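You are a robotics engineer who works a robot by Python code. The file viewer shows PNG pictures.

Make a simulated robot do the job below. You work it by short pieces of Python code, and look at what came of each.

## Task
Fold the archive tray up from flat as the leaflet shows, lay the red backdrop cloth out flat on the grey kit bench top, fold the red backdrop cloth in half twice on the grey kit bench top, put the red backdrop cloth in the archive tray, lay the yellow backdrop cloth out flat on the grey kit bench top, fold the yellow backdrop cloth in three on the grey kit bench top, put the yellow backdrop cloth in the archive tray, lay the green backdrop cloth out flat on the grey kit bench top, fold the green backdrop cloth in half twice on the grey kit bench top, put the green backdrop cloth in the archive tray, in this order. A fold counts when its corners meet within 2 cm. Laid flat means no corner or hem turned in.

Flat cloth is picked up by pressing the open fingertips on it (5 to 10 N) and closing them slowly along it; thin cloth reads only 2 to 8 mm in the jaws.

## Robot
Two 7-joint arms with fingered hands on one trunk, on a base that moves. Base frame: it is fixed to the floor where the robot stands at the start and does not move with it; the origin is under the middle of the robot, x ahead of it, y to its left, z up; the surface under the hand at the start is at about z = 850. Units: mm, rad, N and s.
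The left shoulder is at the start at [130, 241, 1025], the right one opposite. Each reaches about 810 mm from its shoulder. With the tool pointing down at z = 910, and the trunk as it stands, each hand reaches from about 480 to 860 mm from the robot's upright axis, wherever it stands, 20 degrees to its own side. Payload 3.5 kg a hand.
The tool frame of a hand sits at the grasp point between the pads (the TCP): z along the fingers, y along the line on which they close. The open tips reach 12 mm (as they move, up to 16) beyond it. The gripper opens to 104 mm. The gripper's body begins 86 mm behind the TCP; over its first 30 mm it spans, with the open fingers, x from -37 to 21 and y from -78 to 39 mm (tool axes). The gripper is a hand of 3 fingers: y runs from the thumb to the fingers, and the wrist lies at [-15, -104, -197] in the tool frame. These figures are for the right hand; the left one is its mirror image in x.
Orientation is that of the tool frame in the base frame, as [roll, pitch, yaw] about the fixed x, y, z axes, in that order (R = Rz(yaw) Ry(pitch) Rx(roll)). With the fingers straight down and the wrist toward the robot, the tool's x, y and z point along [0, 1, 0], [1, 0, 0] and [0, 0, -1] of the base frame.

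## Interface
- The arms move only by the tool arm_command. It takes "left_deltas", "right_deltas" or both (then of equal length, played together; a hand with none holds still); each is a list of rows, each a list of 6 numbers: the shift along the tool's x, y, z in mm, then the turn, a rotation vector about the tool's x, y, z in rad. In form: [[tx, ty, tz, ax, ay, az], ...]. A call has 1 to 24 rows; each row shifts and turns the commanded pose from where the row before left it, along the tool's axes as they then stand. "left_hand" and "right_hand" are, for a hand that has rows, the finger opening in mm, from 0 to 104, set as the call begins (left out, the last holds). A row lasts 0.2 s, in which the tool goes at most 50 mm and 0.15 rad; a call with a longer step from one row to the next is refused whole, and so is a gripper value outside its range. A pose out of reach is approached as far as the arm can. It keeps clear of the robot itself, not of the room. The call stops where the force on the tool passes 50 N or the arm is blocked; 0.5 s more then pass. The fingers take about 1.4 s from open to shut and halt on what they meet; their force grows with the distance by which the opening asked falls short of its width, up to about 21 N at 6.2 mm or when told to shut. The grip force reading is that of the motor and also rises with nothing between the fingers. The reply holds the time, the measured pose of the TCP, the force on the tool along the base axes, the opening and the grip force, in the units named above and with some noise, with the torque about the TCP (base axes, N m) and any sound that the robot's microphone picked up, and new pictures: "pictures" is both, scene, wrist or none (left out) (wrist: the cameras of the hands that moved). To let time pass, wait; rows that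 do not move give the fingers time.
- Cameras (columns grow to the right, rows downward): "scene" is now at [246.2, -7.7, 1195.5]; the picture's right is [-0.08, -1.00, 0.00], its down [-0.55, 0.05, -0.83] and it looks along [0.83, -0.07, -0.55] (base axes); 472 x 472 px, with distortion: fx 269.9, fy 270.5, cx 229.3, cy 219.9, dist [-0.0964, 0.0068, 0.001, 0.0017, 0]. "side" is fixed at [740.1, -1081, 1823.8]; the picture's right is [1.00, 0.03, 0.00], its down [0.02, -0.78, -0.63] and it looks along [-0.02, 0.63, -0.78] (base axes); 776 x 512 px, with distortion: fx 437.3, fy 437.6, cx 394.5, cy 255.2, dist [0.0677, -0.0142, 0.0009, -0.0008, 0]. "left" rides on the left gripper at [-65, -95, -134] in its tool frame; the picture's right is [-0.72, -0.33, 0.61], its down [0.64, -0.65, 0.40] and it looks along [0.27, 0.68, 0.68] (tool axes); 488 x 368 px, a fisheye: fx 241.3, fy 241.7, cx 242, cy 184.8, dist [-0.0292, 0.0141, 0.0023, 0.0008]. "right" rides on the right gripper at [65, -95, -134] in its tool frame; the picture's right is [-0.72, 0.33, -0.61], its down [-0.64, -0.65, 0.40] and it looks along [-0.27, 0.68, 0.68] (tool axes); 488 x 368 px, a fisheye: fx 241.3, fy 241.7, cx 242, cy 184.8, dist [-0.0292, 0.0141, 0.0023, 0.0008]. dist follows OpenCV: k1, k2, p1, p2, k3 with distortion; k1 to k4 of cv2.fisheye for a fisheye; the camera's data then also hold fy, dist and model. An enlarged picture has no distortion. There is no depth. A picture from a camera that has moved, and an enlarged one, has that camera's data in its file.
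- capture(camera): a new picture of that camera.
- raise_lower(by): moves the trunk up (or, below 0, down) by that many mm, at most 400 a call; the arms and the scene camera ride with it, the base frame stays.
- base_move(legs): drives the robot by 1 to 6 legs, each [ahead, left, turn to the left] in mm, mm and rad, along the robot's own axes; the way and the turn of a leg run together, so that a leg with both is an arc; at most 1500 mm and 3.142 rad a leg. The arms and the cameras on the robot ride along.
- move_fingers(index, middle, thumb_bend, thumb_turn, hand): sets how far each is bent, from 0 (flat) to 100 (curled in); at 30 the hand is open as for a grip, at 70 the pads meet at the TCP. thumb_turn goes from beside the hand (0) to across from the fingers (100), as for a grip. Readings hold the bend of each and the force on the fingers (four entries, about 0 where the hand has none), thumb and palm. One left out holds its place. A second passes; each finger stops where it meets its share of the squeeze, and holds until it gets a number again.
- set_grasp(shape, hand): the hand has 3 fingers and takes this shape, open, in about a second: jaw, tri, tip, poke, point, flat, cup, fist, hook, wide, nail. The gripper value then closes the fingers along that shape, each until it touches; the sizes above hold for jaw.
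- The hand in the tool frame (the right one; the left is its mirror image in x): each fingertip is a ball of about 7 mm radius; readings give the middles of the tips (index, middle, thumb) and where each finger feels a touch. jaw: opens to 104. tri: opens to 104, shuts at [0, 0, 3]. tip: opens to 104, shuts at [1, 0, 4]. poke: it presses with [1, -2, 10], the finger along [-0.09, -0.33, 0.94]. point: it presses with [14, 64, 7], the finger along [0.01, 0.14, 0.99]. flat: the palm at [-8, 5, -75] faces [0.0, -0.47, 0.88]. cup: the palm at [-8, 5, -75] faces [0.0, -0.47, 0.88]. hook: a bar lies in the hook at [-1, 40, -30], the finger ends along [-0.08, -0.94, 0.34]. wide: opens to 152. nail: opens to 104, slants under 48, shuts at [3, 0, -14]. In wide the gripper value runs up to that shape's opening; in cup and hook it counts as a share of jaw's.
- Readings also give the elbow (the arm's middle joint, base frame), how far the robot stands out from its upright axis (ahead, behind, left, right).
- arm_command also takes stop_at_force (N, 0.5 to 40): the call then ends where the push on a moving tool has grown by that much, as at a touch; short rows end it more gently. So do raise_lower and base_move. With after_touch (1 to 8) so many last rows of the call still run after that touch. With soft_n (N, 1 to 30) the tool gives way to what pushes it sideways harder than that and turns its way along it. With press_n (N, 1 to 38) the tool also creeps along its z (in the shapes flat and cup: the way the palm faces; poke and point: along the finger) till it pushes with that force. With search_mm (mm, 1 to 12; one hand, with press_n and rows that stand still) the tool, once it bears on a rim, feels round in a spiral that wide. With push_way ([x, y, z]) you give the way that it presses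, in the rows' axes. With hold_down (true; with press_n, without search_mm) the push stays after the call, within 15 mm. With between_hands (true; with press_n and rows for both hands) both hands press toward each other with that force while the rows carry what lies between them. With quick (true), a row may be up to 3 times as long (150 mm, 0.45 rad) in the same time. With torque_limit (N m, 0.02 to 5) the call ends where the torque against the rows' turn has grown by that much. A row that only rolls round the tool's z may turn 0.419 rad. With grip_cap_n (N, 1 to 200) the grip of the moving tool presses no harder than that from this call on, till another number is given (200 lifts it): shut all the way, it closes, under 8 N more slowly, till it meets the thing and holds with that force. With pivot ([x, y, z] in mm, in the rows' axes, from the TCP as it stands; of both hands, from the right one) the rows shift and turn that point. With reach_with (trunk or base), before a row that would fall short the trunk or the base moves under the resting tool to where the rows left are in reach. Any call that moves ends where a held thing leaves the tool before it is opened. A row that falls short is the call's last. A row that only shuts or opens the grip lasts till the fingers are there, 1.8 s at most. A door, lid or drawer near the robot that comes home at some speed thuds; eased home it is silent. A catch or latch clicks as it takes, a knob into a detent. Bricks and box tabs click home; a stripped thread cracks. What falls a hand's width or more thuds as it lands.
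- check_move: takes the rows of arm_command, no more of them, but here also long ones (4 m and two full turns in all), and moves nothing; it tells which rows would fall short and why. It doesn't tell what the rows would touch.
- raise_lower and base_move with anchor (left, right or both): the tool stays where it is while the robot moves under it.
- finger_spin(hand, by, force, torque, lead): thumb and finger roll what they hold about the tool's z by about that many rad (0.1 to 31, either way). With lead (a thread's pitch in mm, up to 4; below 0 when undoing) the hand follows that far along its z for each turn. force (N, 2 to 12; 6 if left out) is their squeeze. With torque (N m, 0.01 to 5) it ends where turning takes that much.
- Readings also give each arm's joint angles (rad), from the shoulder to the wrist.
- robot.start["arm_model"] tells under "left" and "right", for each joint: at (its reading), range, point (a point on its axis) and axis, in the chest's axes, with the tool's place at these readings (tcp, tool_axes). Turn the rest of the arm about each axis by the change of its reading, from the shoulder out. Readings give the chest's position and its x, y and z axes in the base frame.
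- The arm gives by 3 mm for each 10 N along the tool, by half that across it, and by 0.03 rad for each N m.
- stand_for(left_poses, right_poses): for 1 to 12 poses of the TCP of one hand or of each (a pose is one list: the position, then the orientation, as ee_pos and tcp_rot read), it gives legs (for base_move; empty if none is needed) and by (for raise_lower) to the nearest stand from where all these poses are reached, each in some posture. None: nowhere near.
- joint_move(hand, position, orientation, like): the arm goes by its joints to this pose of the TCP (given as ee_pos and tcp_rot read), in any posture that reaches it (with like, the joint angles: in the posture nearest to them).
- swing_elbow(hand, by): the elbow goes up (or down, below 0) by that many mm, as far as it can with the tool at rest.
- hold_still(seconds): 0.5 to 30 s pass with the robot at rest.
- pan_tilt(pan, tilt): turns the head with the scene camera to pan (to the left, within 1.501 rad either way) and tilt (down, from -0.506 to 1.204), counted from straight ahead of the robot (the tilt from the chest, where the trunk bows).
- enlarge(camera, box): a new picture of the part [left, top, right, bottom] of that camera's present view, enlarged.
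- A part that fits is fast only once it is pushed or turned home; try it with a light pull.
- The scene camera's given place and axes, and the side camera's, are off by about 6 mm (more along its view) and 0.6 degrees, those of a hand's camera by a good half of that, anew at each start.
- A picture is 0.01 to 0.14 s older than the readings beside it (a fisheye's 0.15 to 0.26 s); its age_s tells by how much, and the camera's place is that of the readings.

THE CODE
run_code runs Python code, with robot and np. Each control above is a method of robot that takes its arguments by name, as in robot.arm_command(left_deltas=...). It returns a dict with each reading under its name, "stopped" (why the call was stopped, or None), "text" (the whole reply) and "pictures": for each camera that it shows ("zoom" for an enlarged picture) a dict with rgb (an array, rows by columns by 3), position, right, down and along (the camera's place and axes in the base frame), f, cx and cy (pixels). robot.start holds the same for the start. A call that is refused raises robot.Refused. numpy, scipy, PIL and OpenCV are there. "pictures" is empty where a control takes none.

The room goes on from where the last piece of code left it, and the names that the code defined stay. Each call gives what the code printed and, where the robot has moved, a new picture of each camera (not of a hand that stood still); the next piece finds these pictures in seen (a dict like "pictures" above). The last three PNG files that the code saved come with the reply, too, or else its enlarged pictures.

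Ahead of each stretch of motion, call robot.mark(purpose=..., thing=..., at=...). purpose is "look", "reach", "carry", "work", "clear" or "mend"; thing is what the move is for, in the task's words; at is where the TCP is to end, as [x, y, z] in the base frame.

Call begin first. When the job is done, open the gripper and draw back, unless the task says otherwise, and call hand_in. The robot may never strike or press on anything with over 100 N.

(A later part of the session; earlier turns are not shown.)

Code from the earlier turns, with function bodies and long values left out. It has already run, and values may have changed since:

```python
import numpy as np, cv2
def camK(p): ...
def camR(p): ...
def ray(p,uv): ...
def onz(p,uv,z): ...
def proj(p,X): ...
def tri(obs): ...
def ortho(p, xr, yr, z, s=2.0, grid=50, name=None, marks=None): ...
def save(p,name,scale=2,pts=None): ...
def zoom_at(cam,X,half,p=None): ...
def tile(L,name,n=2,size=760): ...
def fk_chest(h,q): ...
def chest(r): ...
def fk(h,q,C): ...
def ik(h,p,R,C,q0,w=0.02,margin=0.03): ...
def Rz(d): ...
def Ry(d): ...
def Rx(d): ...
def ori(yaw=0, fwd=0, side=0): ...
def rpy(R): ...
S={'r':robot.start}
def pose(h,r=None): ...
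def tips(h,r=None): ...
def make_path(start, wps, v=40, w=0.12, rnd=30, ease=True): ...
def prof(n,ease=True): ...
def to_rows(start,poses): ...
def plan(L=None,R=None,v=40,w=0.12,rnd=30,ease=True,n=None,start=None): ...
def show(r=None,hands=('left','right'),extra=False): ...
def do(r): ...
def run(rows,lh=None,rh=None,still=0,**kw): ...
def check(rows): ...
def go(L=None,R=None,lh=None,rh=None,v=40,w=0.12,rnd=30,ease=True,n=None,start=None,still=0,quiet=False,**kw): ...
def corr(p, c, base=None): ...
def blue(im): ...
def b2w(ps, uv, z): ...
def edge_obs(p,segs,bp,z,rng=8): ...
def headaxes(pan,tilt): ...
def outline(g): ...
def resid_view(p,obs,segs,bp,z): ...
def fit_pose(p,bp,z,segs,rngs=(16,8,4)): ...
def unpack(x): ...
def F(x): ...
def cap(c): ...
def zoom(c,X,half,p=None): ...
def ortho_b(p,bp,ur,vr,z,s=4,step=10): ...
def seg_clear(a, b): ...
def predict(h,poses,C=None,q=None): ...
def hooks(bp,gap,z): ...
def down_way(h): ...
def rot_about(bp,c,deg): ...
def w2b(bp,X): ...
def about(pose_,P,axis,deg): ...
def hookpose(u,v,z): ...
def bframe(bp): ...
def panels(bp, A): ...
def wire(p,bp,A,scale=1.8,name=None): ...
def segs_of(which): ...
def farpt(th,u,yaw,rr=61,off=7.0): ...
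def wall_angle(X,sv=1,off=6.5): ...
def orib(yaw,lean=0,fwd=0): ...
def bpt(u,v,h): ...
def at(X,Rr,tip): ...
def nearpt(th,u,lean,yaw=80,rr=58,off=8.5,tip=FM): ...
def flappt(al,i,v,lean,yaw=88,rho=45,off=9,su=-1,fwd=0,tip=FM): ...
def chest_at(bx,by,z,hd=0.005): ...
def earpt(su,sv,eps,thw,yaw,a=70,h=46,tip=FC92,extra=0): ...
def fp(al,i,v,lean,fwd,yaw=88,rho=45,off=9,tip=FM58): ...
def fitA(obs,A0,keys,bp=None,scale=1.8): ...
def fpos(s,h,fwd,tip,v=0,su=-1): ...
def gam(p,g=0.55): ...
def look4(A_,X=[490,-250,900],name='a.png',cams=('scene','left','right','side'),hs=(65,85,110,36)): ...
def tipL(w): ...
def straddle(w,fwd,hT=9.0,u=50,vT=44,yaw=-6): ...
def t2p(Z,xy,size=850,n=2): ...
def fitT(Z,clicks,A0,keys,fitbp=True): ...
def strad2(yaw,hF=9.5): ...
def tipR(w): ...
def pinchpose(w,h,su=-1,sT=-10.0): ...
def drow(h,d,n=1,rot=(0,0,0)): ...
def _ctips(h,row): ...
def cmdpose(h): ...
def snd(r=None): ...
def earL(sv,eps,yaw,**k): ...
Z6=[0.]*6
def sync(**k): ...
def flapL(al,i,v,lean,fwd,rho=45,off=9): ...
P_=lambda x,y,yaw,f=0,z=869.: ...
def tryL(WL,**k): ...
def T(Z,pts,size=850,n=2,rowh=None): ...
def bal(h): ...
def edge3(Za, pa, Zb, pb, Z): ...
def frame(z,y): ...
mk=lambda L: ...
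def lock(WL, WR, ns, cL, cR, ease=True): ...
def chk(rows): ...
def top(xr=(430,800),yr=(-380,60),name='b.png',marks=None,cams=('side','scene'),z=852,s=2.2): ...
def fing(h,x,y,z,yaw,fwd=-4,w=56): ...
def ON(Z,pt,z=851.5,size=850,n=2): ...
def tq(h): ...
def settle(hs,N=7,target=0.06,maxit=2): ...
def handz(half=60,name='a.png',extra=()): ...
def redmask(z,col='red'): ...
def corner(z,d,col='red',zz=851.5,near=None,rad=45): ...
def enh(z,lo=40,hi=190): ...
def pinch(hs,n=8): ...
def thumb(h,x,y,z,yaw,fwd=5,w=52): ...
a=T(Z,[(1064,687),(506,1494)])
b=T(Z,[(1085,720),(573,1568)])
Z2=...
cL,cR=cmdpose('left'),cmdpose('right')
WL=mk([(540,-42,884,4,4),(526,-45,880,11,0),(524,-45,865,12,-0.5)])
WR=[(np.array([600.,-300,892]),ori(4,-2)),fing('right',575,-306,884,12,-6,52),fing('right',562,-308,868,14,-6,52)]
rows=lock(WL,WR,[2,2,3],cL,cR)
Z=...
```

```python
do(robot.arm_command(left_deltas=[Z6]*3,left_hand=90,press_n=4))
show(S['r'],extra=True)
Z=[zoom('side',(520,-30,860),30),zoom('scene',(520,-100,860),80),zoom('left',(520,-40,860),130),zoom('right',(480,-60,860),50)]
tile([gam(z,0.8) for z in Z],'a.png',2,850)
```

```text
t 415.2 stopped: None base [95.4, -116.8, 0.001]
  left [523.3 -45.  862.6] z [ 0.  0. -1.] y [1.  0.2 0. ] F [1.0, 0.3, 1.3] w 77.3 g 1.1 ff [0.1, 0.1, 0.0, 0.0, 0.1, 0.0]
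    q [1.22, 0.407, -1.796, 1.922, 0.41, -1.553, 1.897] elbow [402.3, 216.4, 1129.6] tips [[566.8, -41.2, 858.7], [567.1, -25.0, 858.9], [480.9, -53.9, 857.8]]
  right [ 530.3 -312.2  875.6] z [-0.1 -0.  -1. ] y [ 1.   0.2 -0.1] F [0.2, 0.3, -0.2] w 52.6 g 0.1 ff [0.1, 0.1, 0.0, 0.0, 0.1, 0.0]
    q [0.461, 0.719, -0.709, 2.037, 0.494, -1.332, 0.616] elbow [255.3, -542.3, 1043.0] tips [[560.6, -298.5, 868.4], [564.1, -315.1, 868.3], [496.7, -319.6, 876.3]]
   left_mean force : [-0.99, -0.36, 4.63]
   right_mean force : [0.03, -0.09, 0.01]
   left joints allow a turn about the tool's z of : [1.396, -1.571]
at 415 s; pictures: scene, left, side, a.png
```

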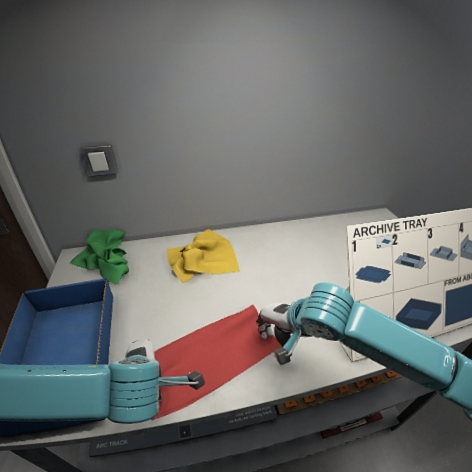

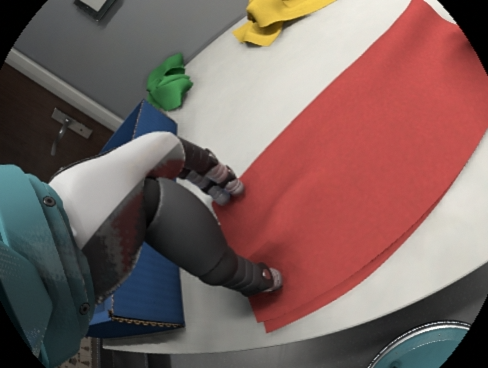

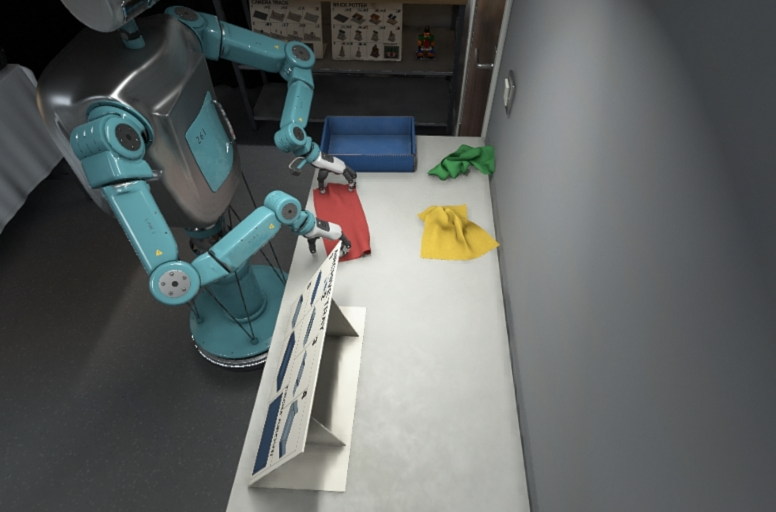

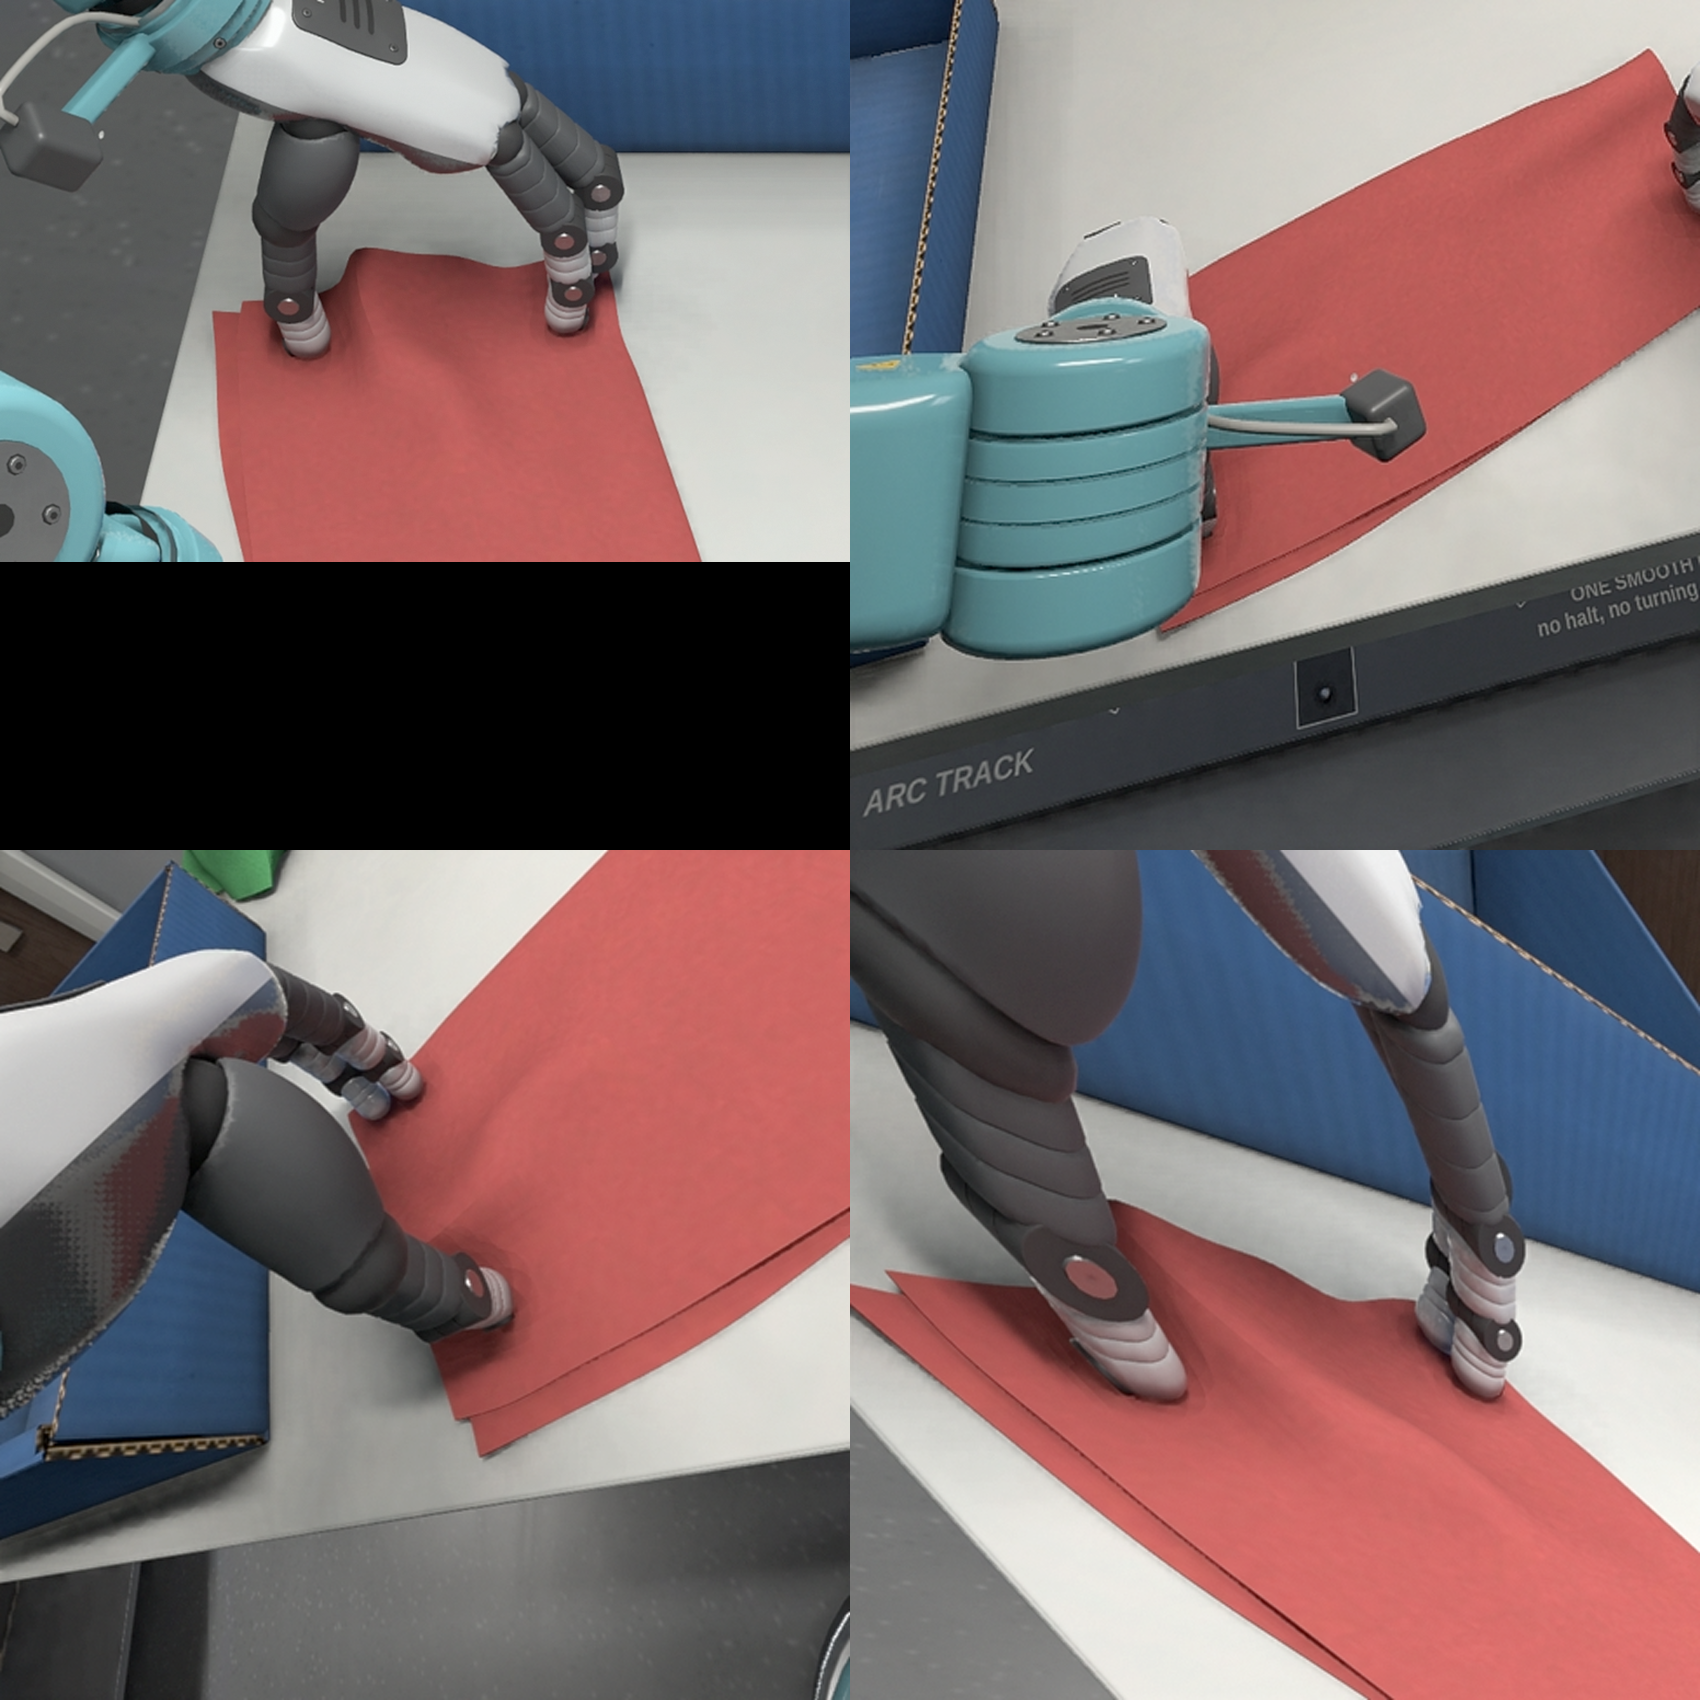

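```python
cL,cR=cmdpose('left'),cmdpose('right')
WL=mk([(524,-46,872,12,-0.5),(530,-45,915,0,0)])
WR=[fing('right',562,-308,864,14,-6,52),fing('right',562,-308,861,14,-6,52)]
rows=lock(WL,WR,[3,3],cL,cR)
if chk(rows):
    robot.mark(purpose='mend',thing='red backdrop cloth (smooth the first fold)',at=[457,-322,868])
    run(rows,90,52)
    do(robot.arm_command(right_deltas=[Z6]*2,press_n=3))
    print(S['r']['right_contact_force'],pose('right')[0])
    cR=cmdpose('right');f0=fing('right',562,-308,861,14,-6,52)
    dz=cR[0][2]-f0[0][2];print(dz)
    WR=[fing('right',526,-317,861+dz,8,-6,52),fing('right',490,-322,861+dz,2,-6,52)]
    rows=lock(None,WR,[3,3],None,cR)
    if chk(rows):
        run(rows,press_n=3)
    show(S['r'],extra=True)
    Z=[zoom('side',(560,-300,860),30),zoom('scene',(520,-170,860),110),zoom('left',(520,-150,860),150),zoom('right',(530,-290,860),130)]
    tile([gam(z,0.8) for z in Z],'a.png',2,850)
```

```text
6 rows [(np.float64(19.1), np.float64(0.101)), (np.float64(1.5), np.float64(0.0))] every row is in reach
left fingertips at the last pose, as now bent (base frame): [[574.0, -51.0, 911.0], [577.0, -34.0, 911.0], [487.0, -45.0, 911.0]]
right fingertips at the last pose, as now bent (base frame): [[560.0, -299.0, 861.0], [564.0, -316.0, 861.0], [496.0, -321.0, 869.0]]
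[0.3, -0.3, 2.4] [ 529.4 -313.8  865.6]
-1.871578854549739
6 rows [(np.float64(12.1), np.float64(0.035))] every row is in reach
right fingertips at the last pose, as now bent (base frame): [[490.0, -313.0, 859.0], [491.0, -330.0, 859.0], [423.0, -321.0, 867.0]]
t 419.5 stopped: None base [95.4, -116.8, 0.001]
  left [532.7 -44.4 915.6] z [-0. -0. -1.] y [ 1.  0. -0.] F [-0.4, -0.1, -0.1] w 88.6 g 0.1 ff [0.0, 0.1, 0.0, 0.0, 0.0, 0.0]
    q [1.347, 0.499, -1.756, 2.037, 0.525, -1.452, 1.689] elbow [407.2, 243.7, 1168.0] tips [[584.8, -50.6, 911.2], [585.5, -33.8, 911.3], [479.9, -44.0, 912.7]]
  right [ 459.2 -319.2  866.7] z [-0.1 -0.  -1. ] y [ 1.   0.  -0.1] F [1.5, 0.5, 2.2] w 52.6 g 0.1 ff [0.0, 0.0, 0.0, 0.0, 0.1, 0.0]
    q [0.223, 0.768, -0.684, 2.279, 0.255, -1.443, 0.904] elbow [198.7, -555.5, 1035.8] tips [[491.7, -312.0, 859.8], [491.7, -328.9, 859.7], [424.8, -319.5, 867.1]]
   right joints allow a turn about the tool's z of : [1.047, -4.189]
at 419 s; pictures: scene, right, left, side, a.png
```

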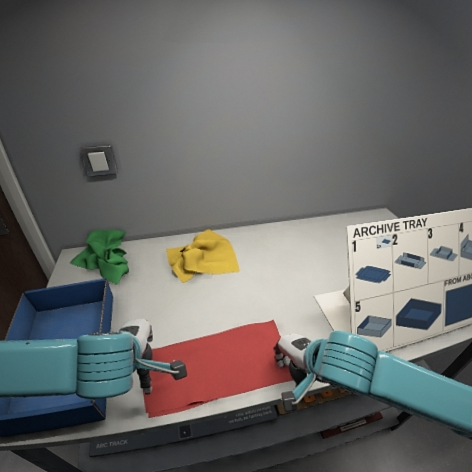

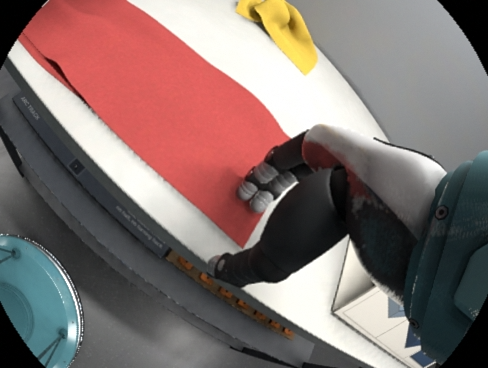

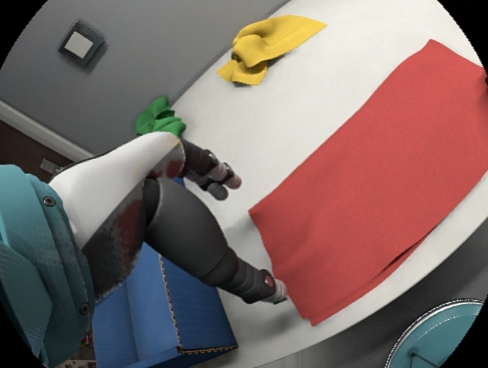

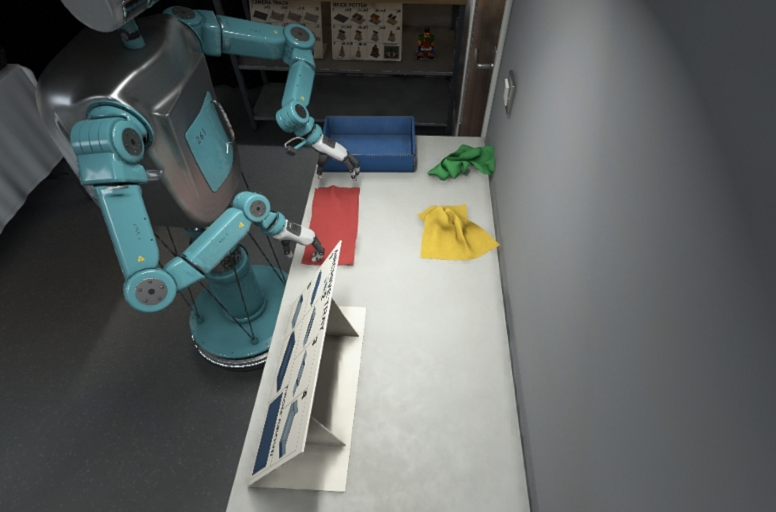

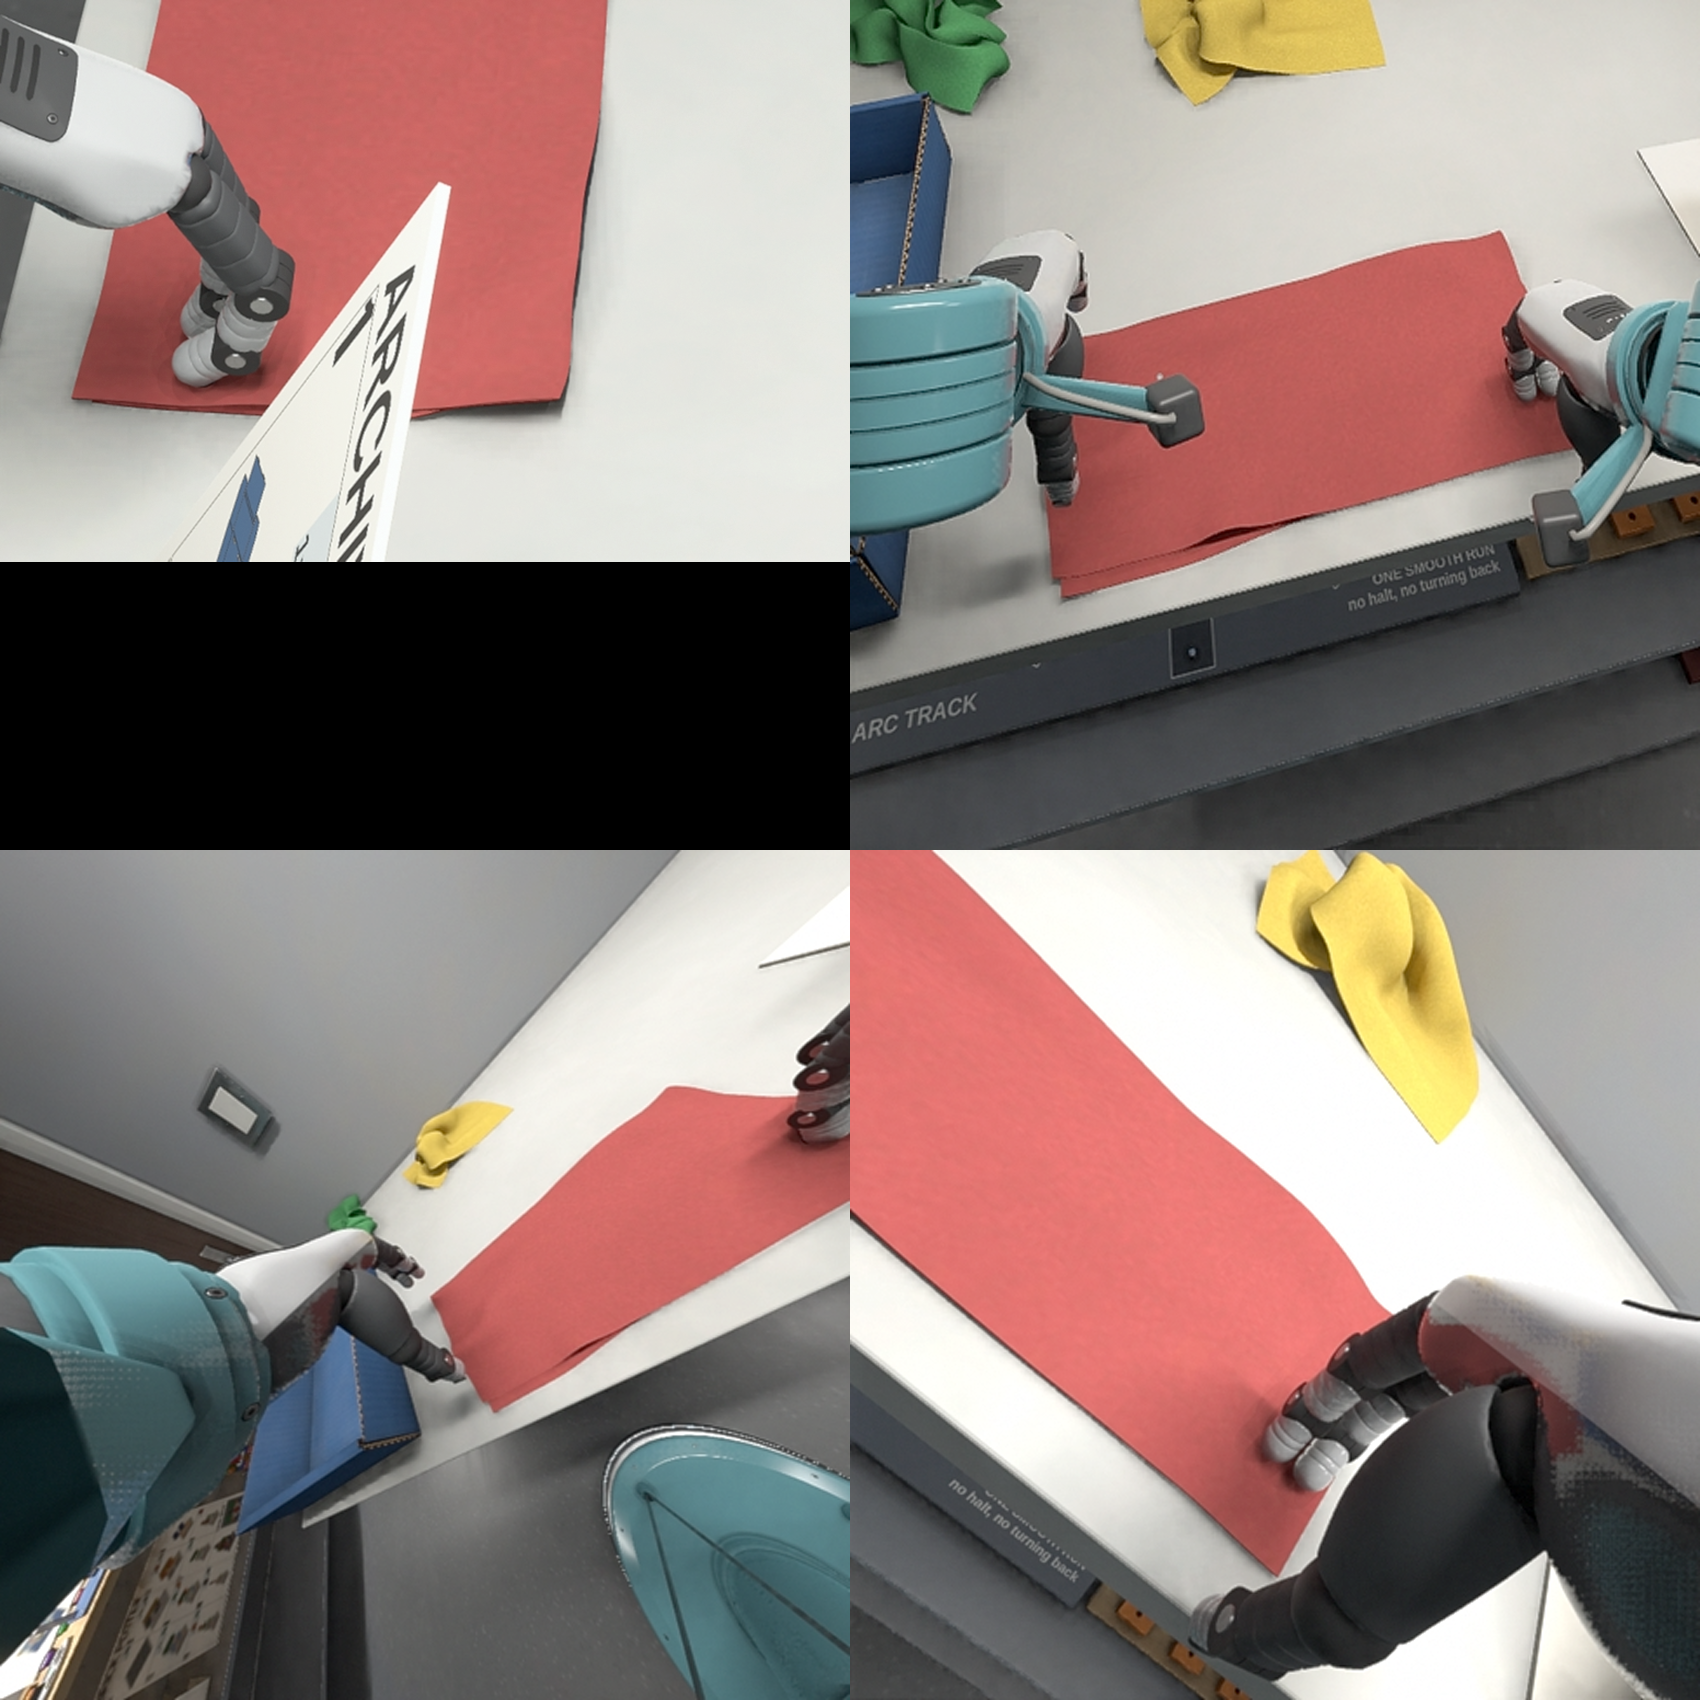

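```python
Z=[zoom('side',(520,-30,855),24),zoom('scene',(470,-60,855),40),zoom('left',(510,-30,855),90),zoom('right',(500,-60,855),50)]
Zb=[zoom('side',(530,-320,855),26),zoom('scene',(570,-330,855),40),zoom('left',(580,-330,855),40),zoom('right',(465,-345,855),50)]
tile([gam(z,0.8) for z in Z],'a.png',2,850);tile([gam(z,0.8) for z in Zb],'d.png',2,850)
ZZ=top((420,640),(-370,0),z=852,s=2.6)
```

```text
at 419 s; pictures: a.png, d.png, b.png
```

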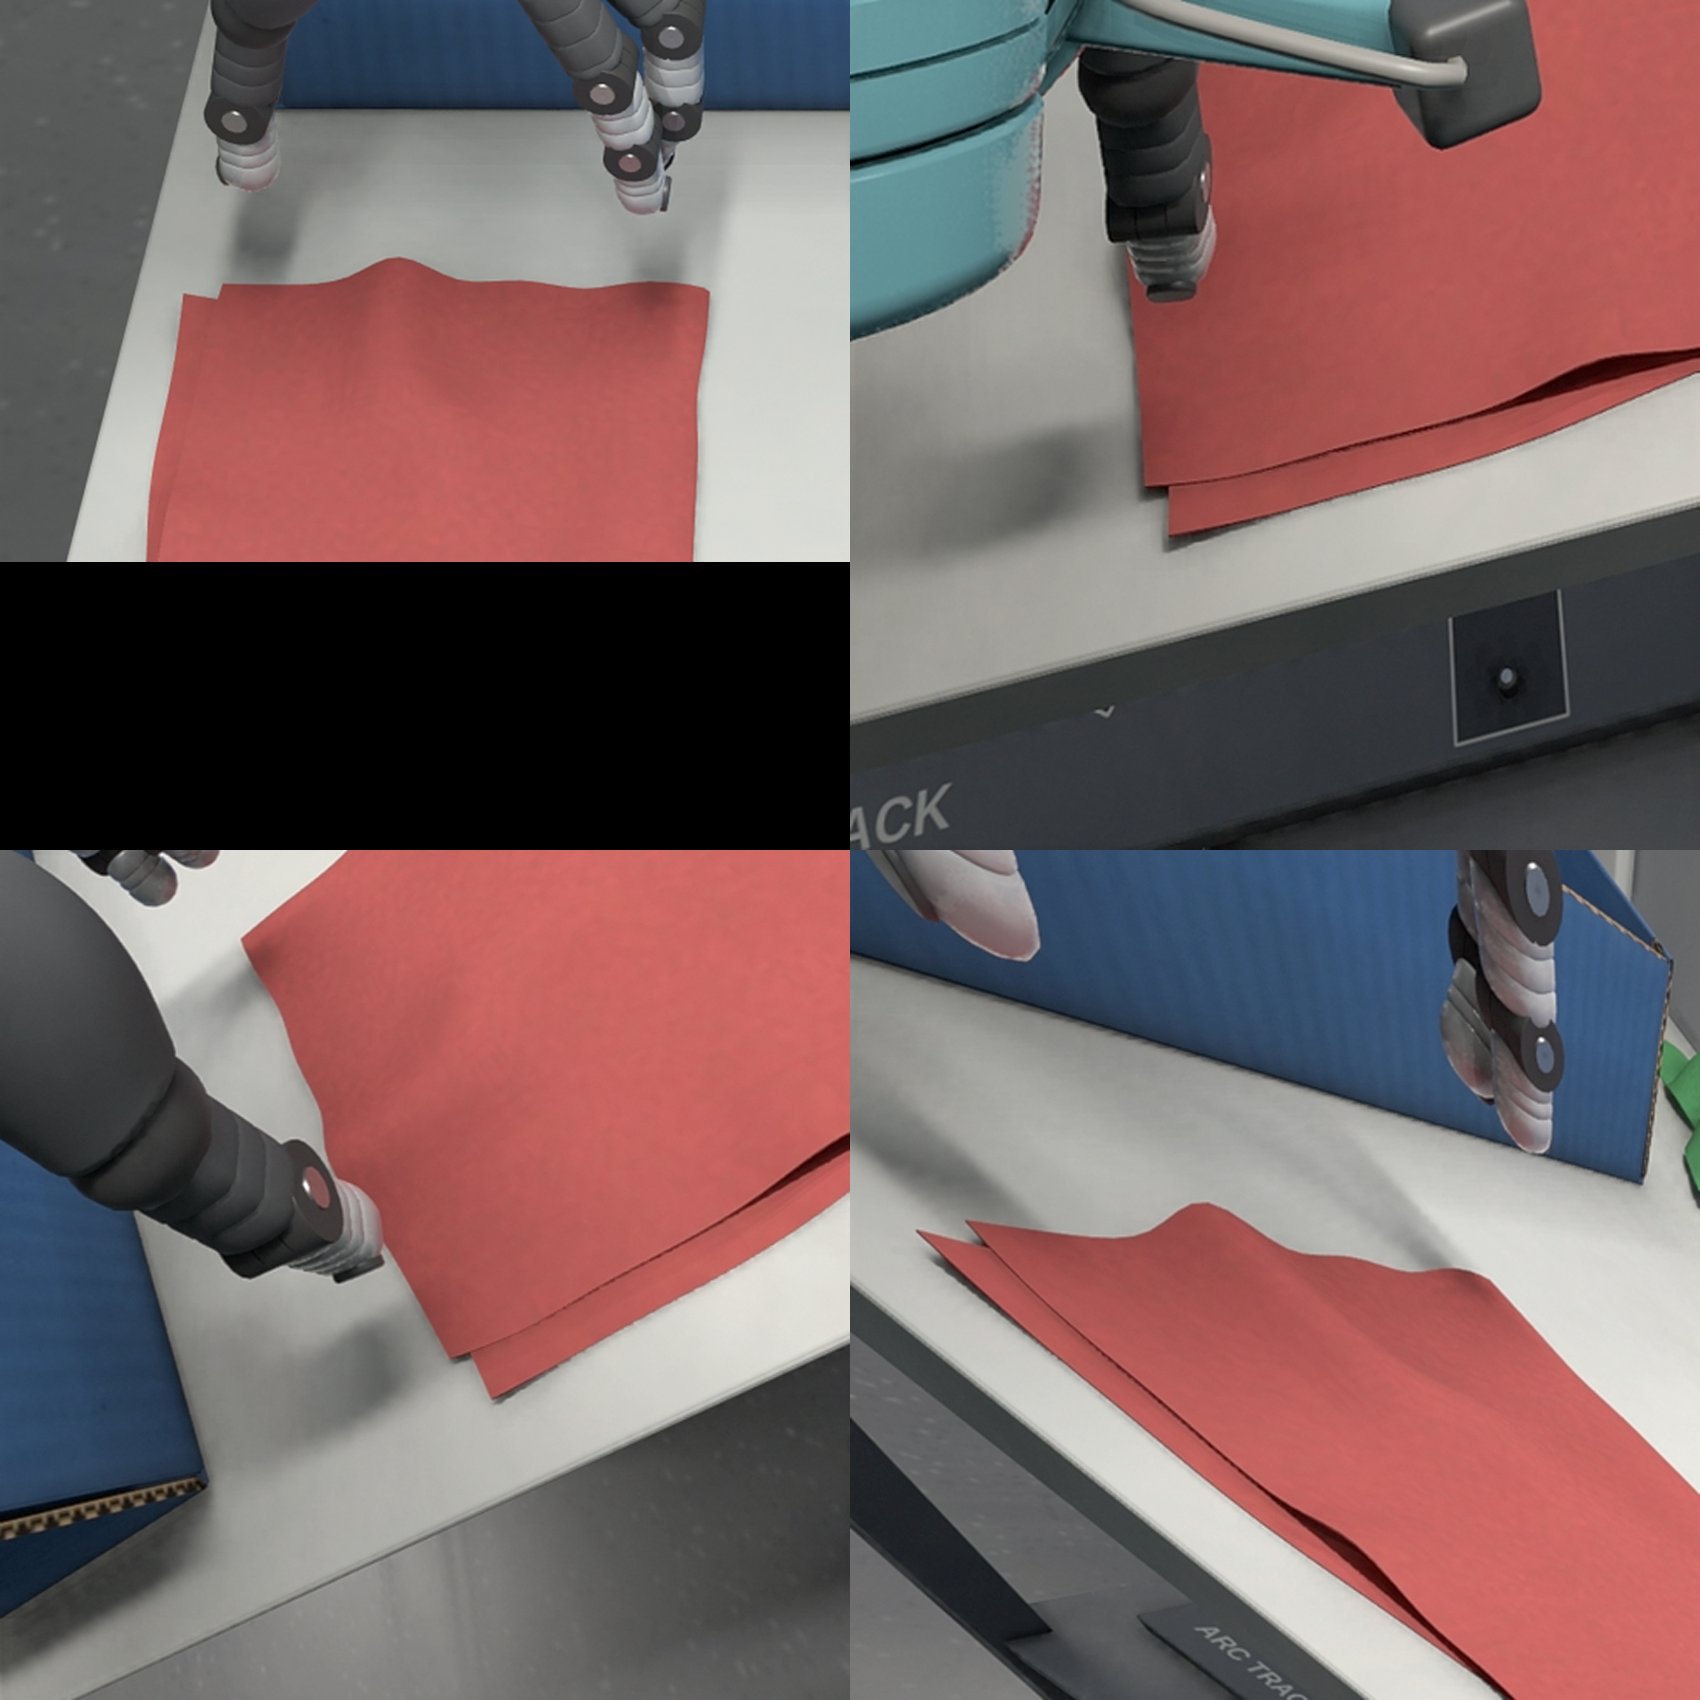

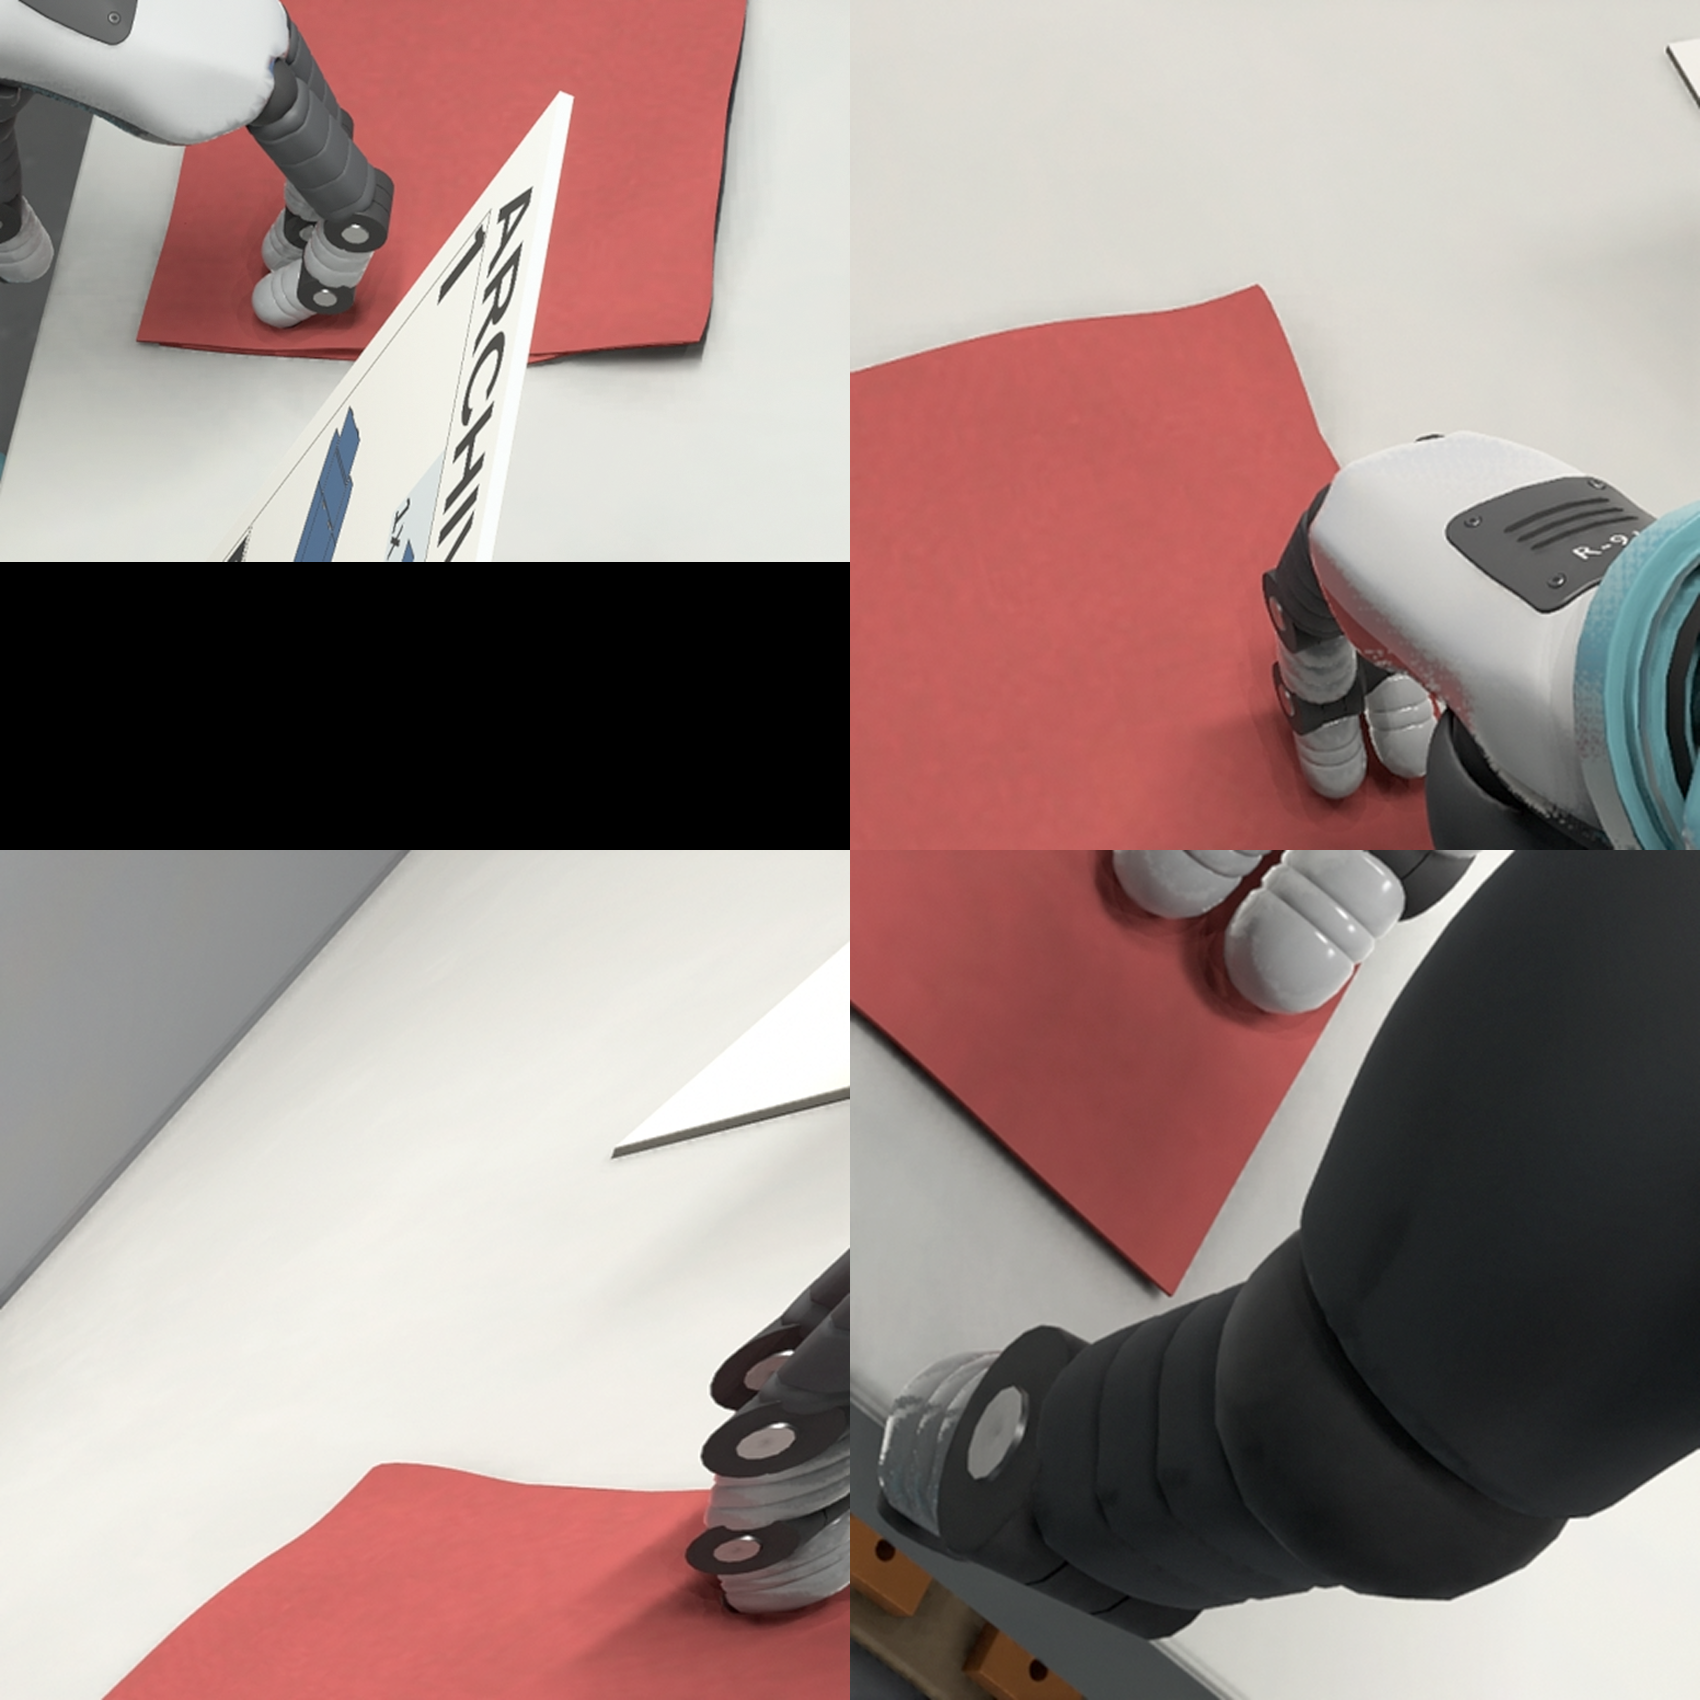

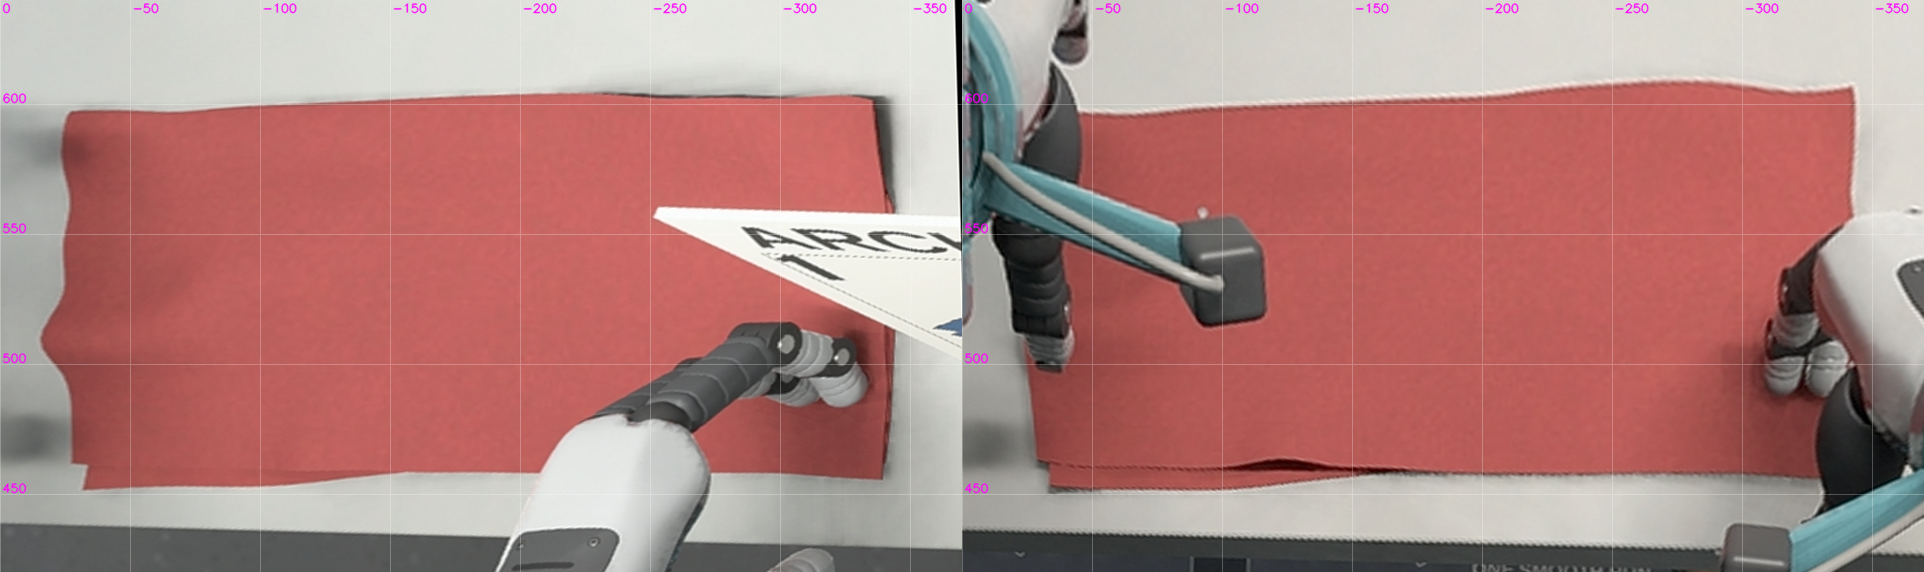

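```python
ul=T(Z,[(222,285),(1145,486),(452,1357),(966,1221)])
ll=T(Z,[(184,294),(1170,535),(493,1397),(917,1230)])
cl=T(Z,[(709,292),(242,940),(1490,1280)])
nr=T(Zb,[(137,341),(1171,1295)])
cr=T(Zb,[(700,341),(1257,285),(378,1466)])
print('gap',ul-ll,'mid near',(ul+ll)/4+nr/2,'mid far',(cl+cr)/2)
cL,cR=cmdpose('left'),cmdpose('right')
for name,(xl,xr) in {'Lfar':(576,486),'Lnear':(486,576)}.items():
    WL=mk([(xl-10,-90,920,-40,0),(xl,-170,895,-82,0),(xl,-185,866,-90,0)])
    WR=mk([(xr-10,-310,895,15,-3),(xr,-215,895,78,0),(xr,-185,866,90,0)])
    print(name);chk(lock(WL,WR,[7,9,3],cL,cR))
    predict('left',WL);predict('right',WR)
```

```text
[462.7 -29.1 853.9] [0.8 0.3 0.7 0.6] [[461.9, -27.2], [463.6, -28.7], [463.7, -27.5], [464.6, -23.8]]
[452.7 -34.1 854.7] [0.6 0.6 0.7 0.6] [[451.8, -31.1], [453.6, -33.9], [453.6, -32.1], [454.7, -27.7]]
[597.4 -25.4 851.7] [1.3 0.5 0.8] [[597.4, -26.6], [598.3, -24.6], [599.2, -22.9]]
[ 455.6 -339.1  851.2] [0.5 0.5] [[455.9, -338.6], [455.2, -339.4]]
[ 602.4 -340.4  858.3] [0.6 0.5 0.6] [[601.9, -334.8], [606.6, -342.6], [608.6, -349.7]]
gap [10.   5.  -0.8] mid near [ 456.7 -185.4  852.7] mid far [ 599.9 -182.9  855. ]
Lfar
19 rows [(np.float64(12.3), np.float64(0.107)), (np.float64(16.2), np.float64(0.149))] every row is in reach
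left fingertips at the last pose, as now bent (base frame): [[570.0, -237.0, 862.0], [587.0, -237.0, 862.0], [576.0, -132.0, 863.0]]
right fingertips at the last pose, as now bent (base frame): [[480.0, -152.0, 862.0], [497.0, -152.0, 862.0], [486.0, -220.0, 863.0]]
left [566. -90. 920.] err 0.0 0.0 q [1.49, 0.5, -1.84, 1.82, 0.79, -0.82, 0.96] elbow [ 416.8  242.6 1204.4] wrist [ 495.6  -11.3 1117.2] leaflet 390
left [ 576. -170.  895.] err 0.1 0.001 q [1.26, 0.23, -1.52, 1.28, 1.5, -0.83, -0.49] elbow [ 421.5  162.8 1144. ] wrist [ 576.3  -64.5 1092.3] leaflet 316
left [ 576. -185.  866.] err 0.0 0.0 q [1.2, 0.11, -1.48, 1.07, 1.61, -0.88, -0.8] elbow [ 416.8  128.8 1127.1] wrist [ 591.1  -80.5 1063.2] leaflet 306
right [ 476. -310.  895.] err 0.0 0.0 q [0.32, 0.82, -0.68, 2.29, 0.41, -1.36, 0.72] elbow [ 219.3 -566.5 1051. ] wrist [ 389.1 -349.  1097.4] leaflet 162
right [ 486. -215.  895.] err 0.0 0.0 q [0.58, 0.62, -0.77, 1.95, 1.1, -1.25, -0.5] elbow [ 286.4 -517.  1042.2] wrist [ 478.9 -320.3 1092.3] leaflet 172
right [ 486. -185.  866.] err 0.0 0.0 q [0.63, 0.51, -0.85, 1.77, 1.16, -1.26, -0.74] elbow [ 304.3 -486.3 1034.5] wrist [ 501.  -289.4 1063.3] leaflet 168
Lnear
19 rows [(np.float64(13.0), np.float64(0.107)), (np.float64(22.5), np.float64(0.149))] every row is in reach
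left fingertips at the last pose, as now bent (base frame): [[480.0, -237.0, 862.0], [497.0, -237.0, 862.0], [486.0, -132.0, 863.0]]
right fingertips at the last pose, as now bent (base frame): [[570.0, -151.0, 863.0], [587.0, -151.0, 863.0], [576.0, -219.0, 864.0]]
left [476. -90. 920.] err 0.0 0.0 q [1.45, 0.55, -1.88, 2.15, 0.56, -1.03, 1.23] elbow [ 407.5  257.5 1194.7] wrist [ 405.7  -11.3 1117.2] leaflet 385
left [ 486. -170.  895.] err 0.1 0.001 q [1.42, 0.33, -1.84, 1.71, 1.26, -0.62, 0.04] elbow [ 428.6  193.9 1182.8] wrist [ 486.3  -64.5 1092.2] leaflet 305
left [ 486. -185.  866.] err 0.0 0.0 q [1.34, 0.25, -1.82, 1.55, 1.45, -0.62, -0.3] elbow [ 426.4  171.  1160.2] wrist [ 501.1  -80.5 1063.2] leaflet 291
right [ 566. -310.  895.] err 0.0 0.0 q [0.53, 0.67, -0.68, 1.96, 0.52, -1.31, 0.54] elbow [ 274.  -532.3 1046.2] wrist [ 479.1 -349.  1097.4] leaflet 145
right [ 576. -215.  895.] err 0.0 0.0 q [0.74, 0.43, -0.7, 1.54, 1.15, -1.31, -0.73] elbow [ 335.5 -468.5 1049.6] wrist [ 568.9 -320.2 1092.3] leaflet 134
right [ 576. -185.  866.] err 0.0 0.0 q [0.79, 0.32, -0.76, 1.34, 1.21, -1.33, -0.99] elbow [ 352.1 -434.5 1050.3] wrist [ 591.  -289.4 1063.3] leaflet 144
at 419 s; pictures: scene, side
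```

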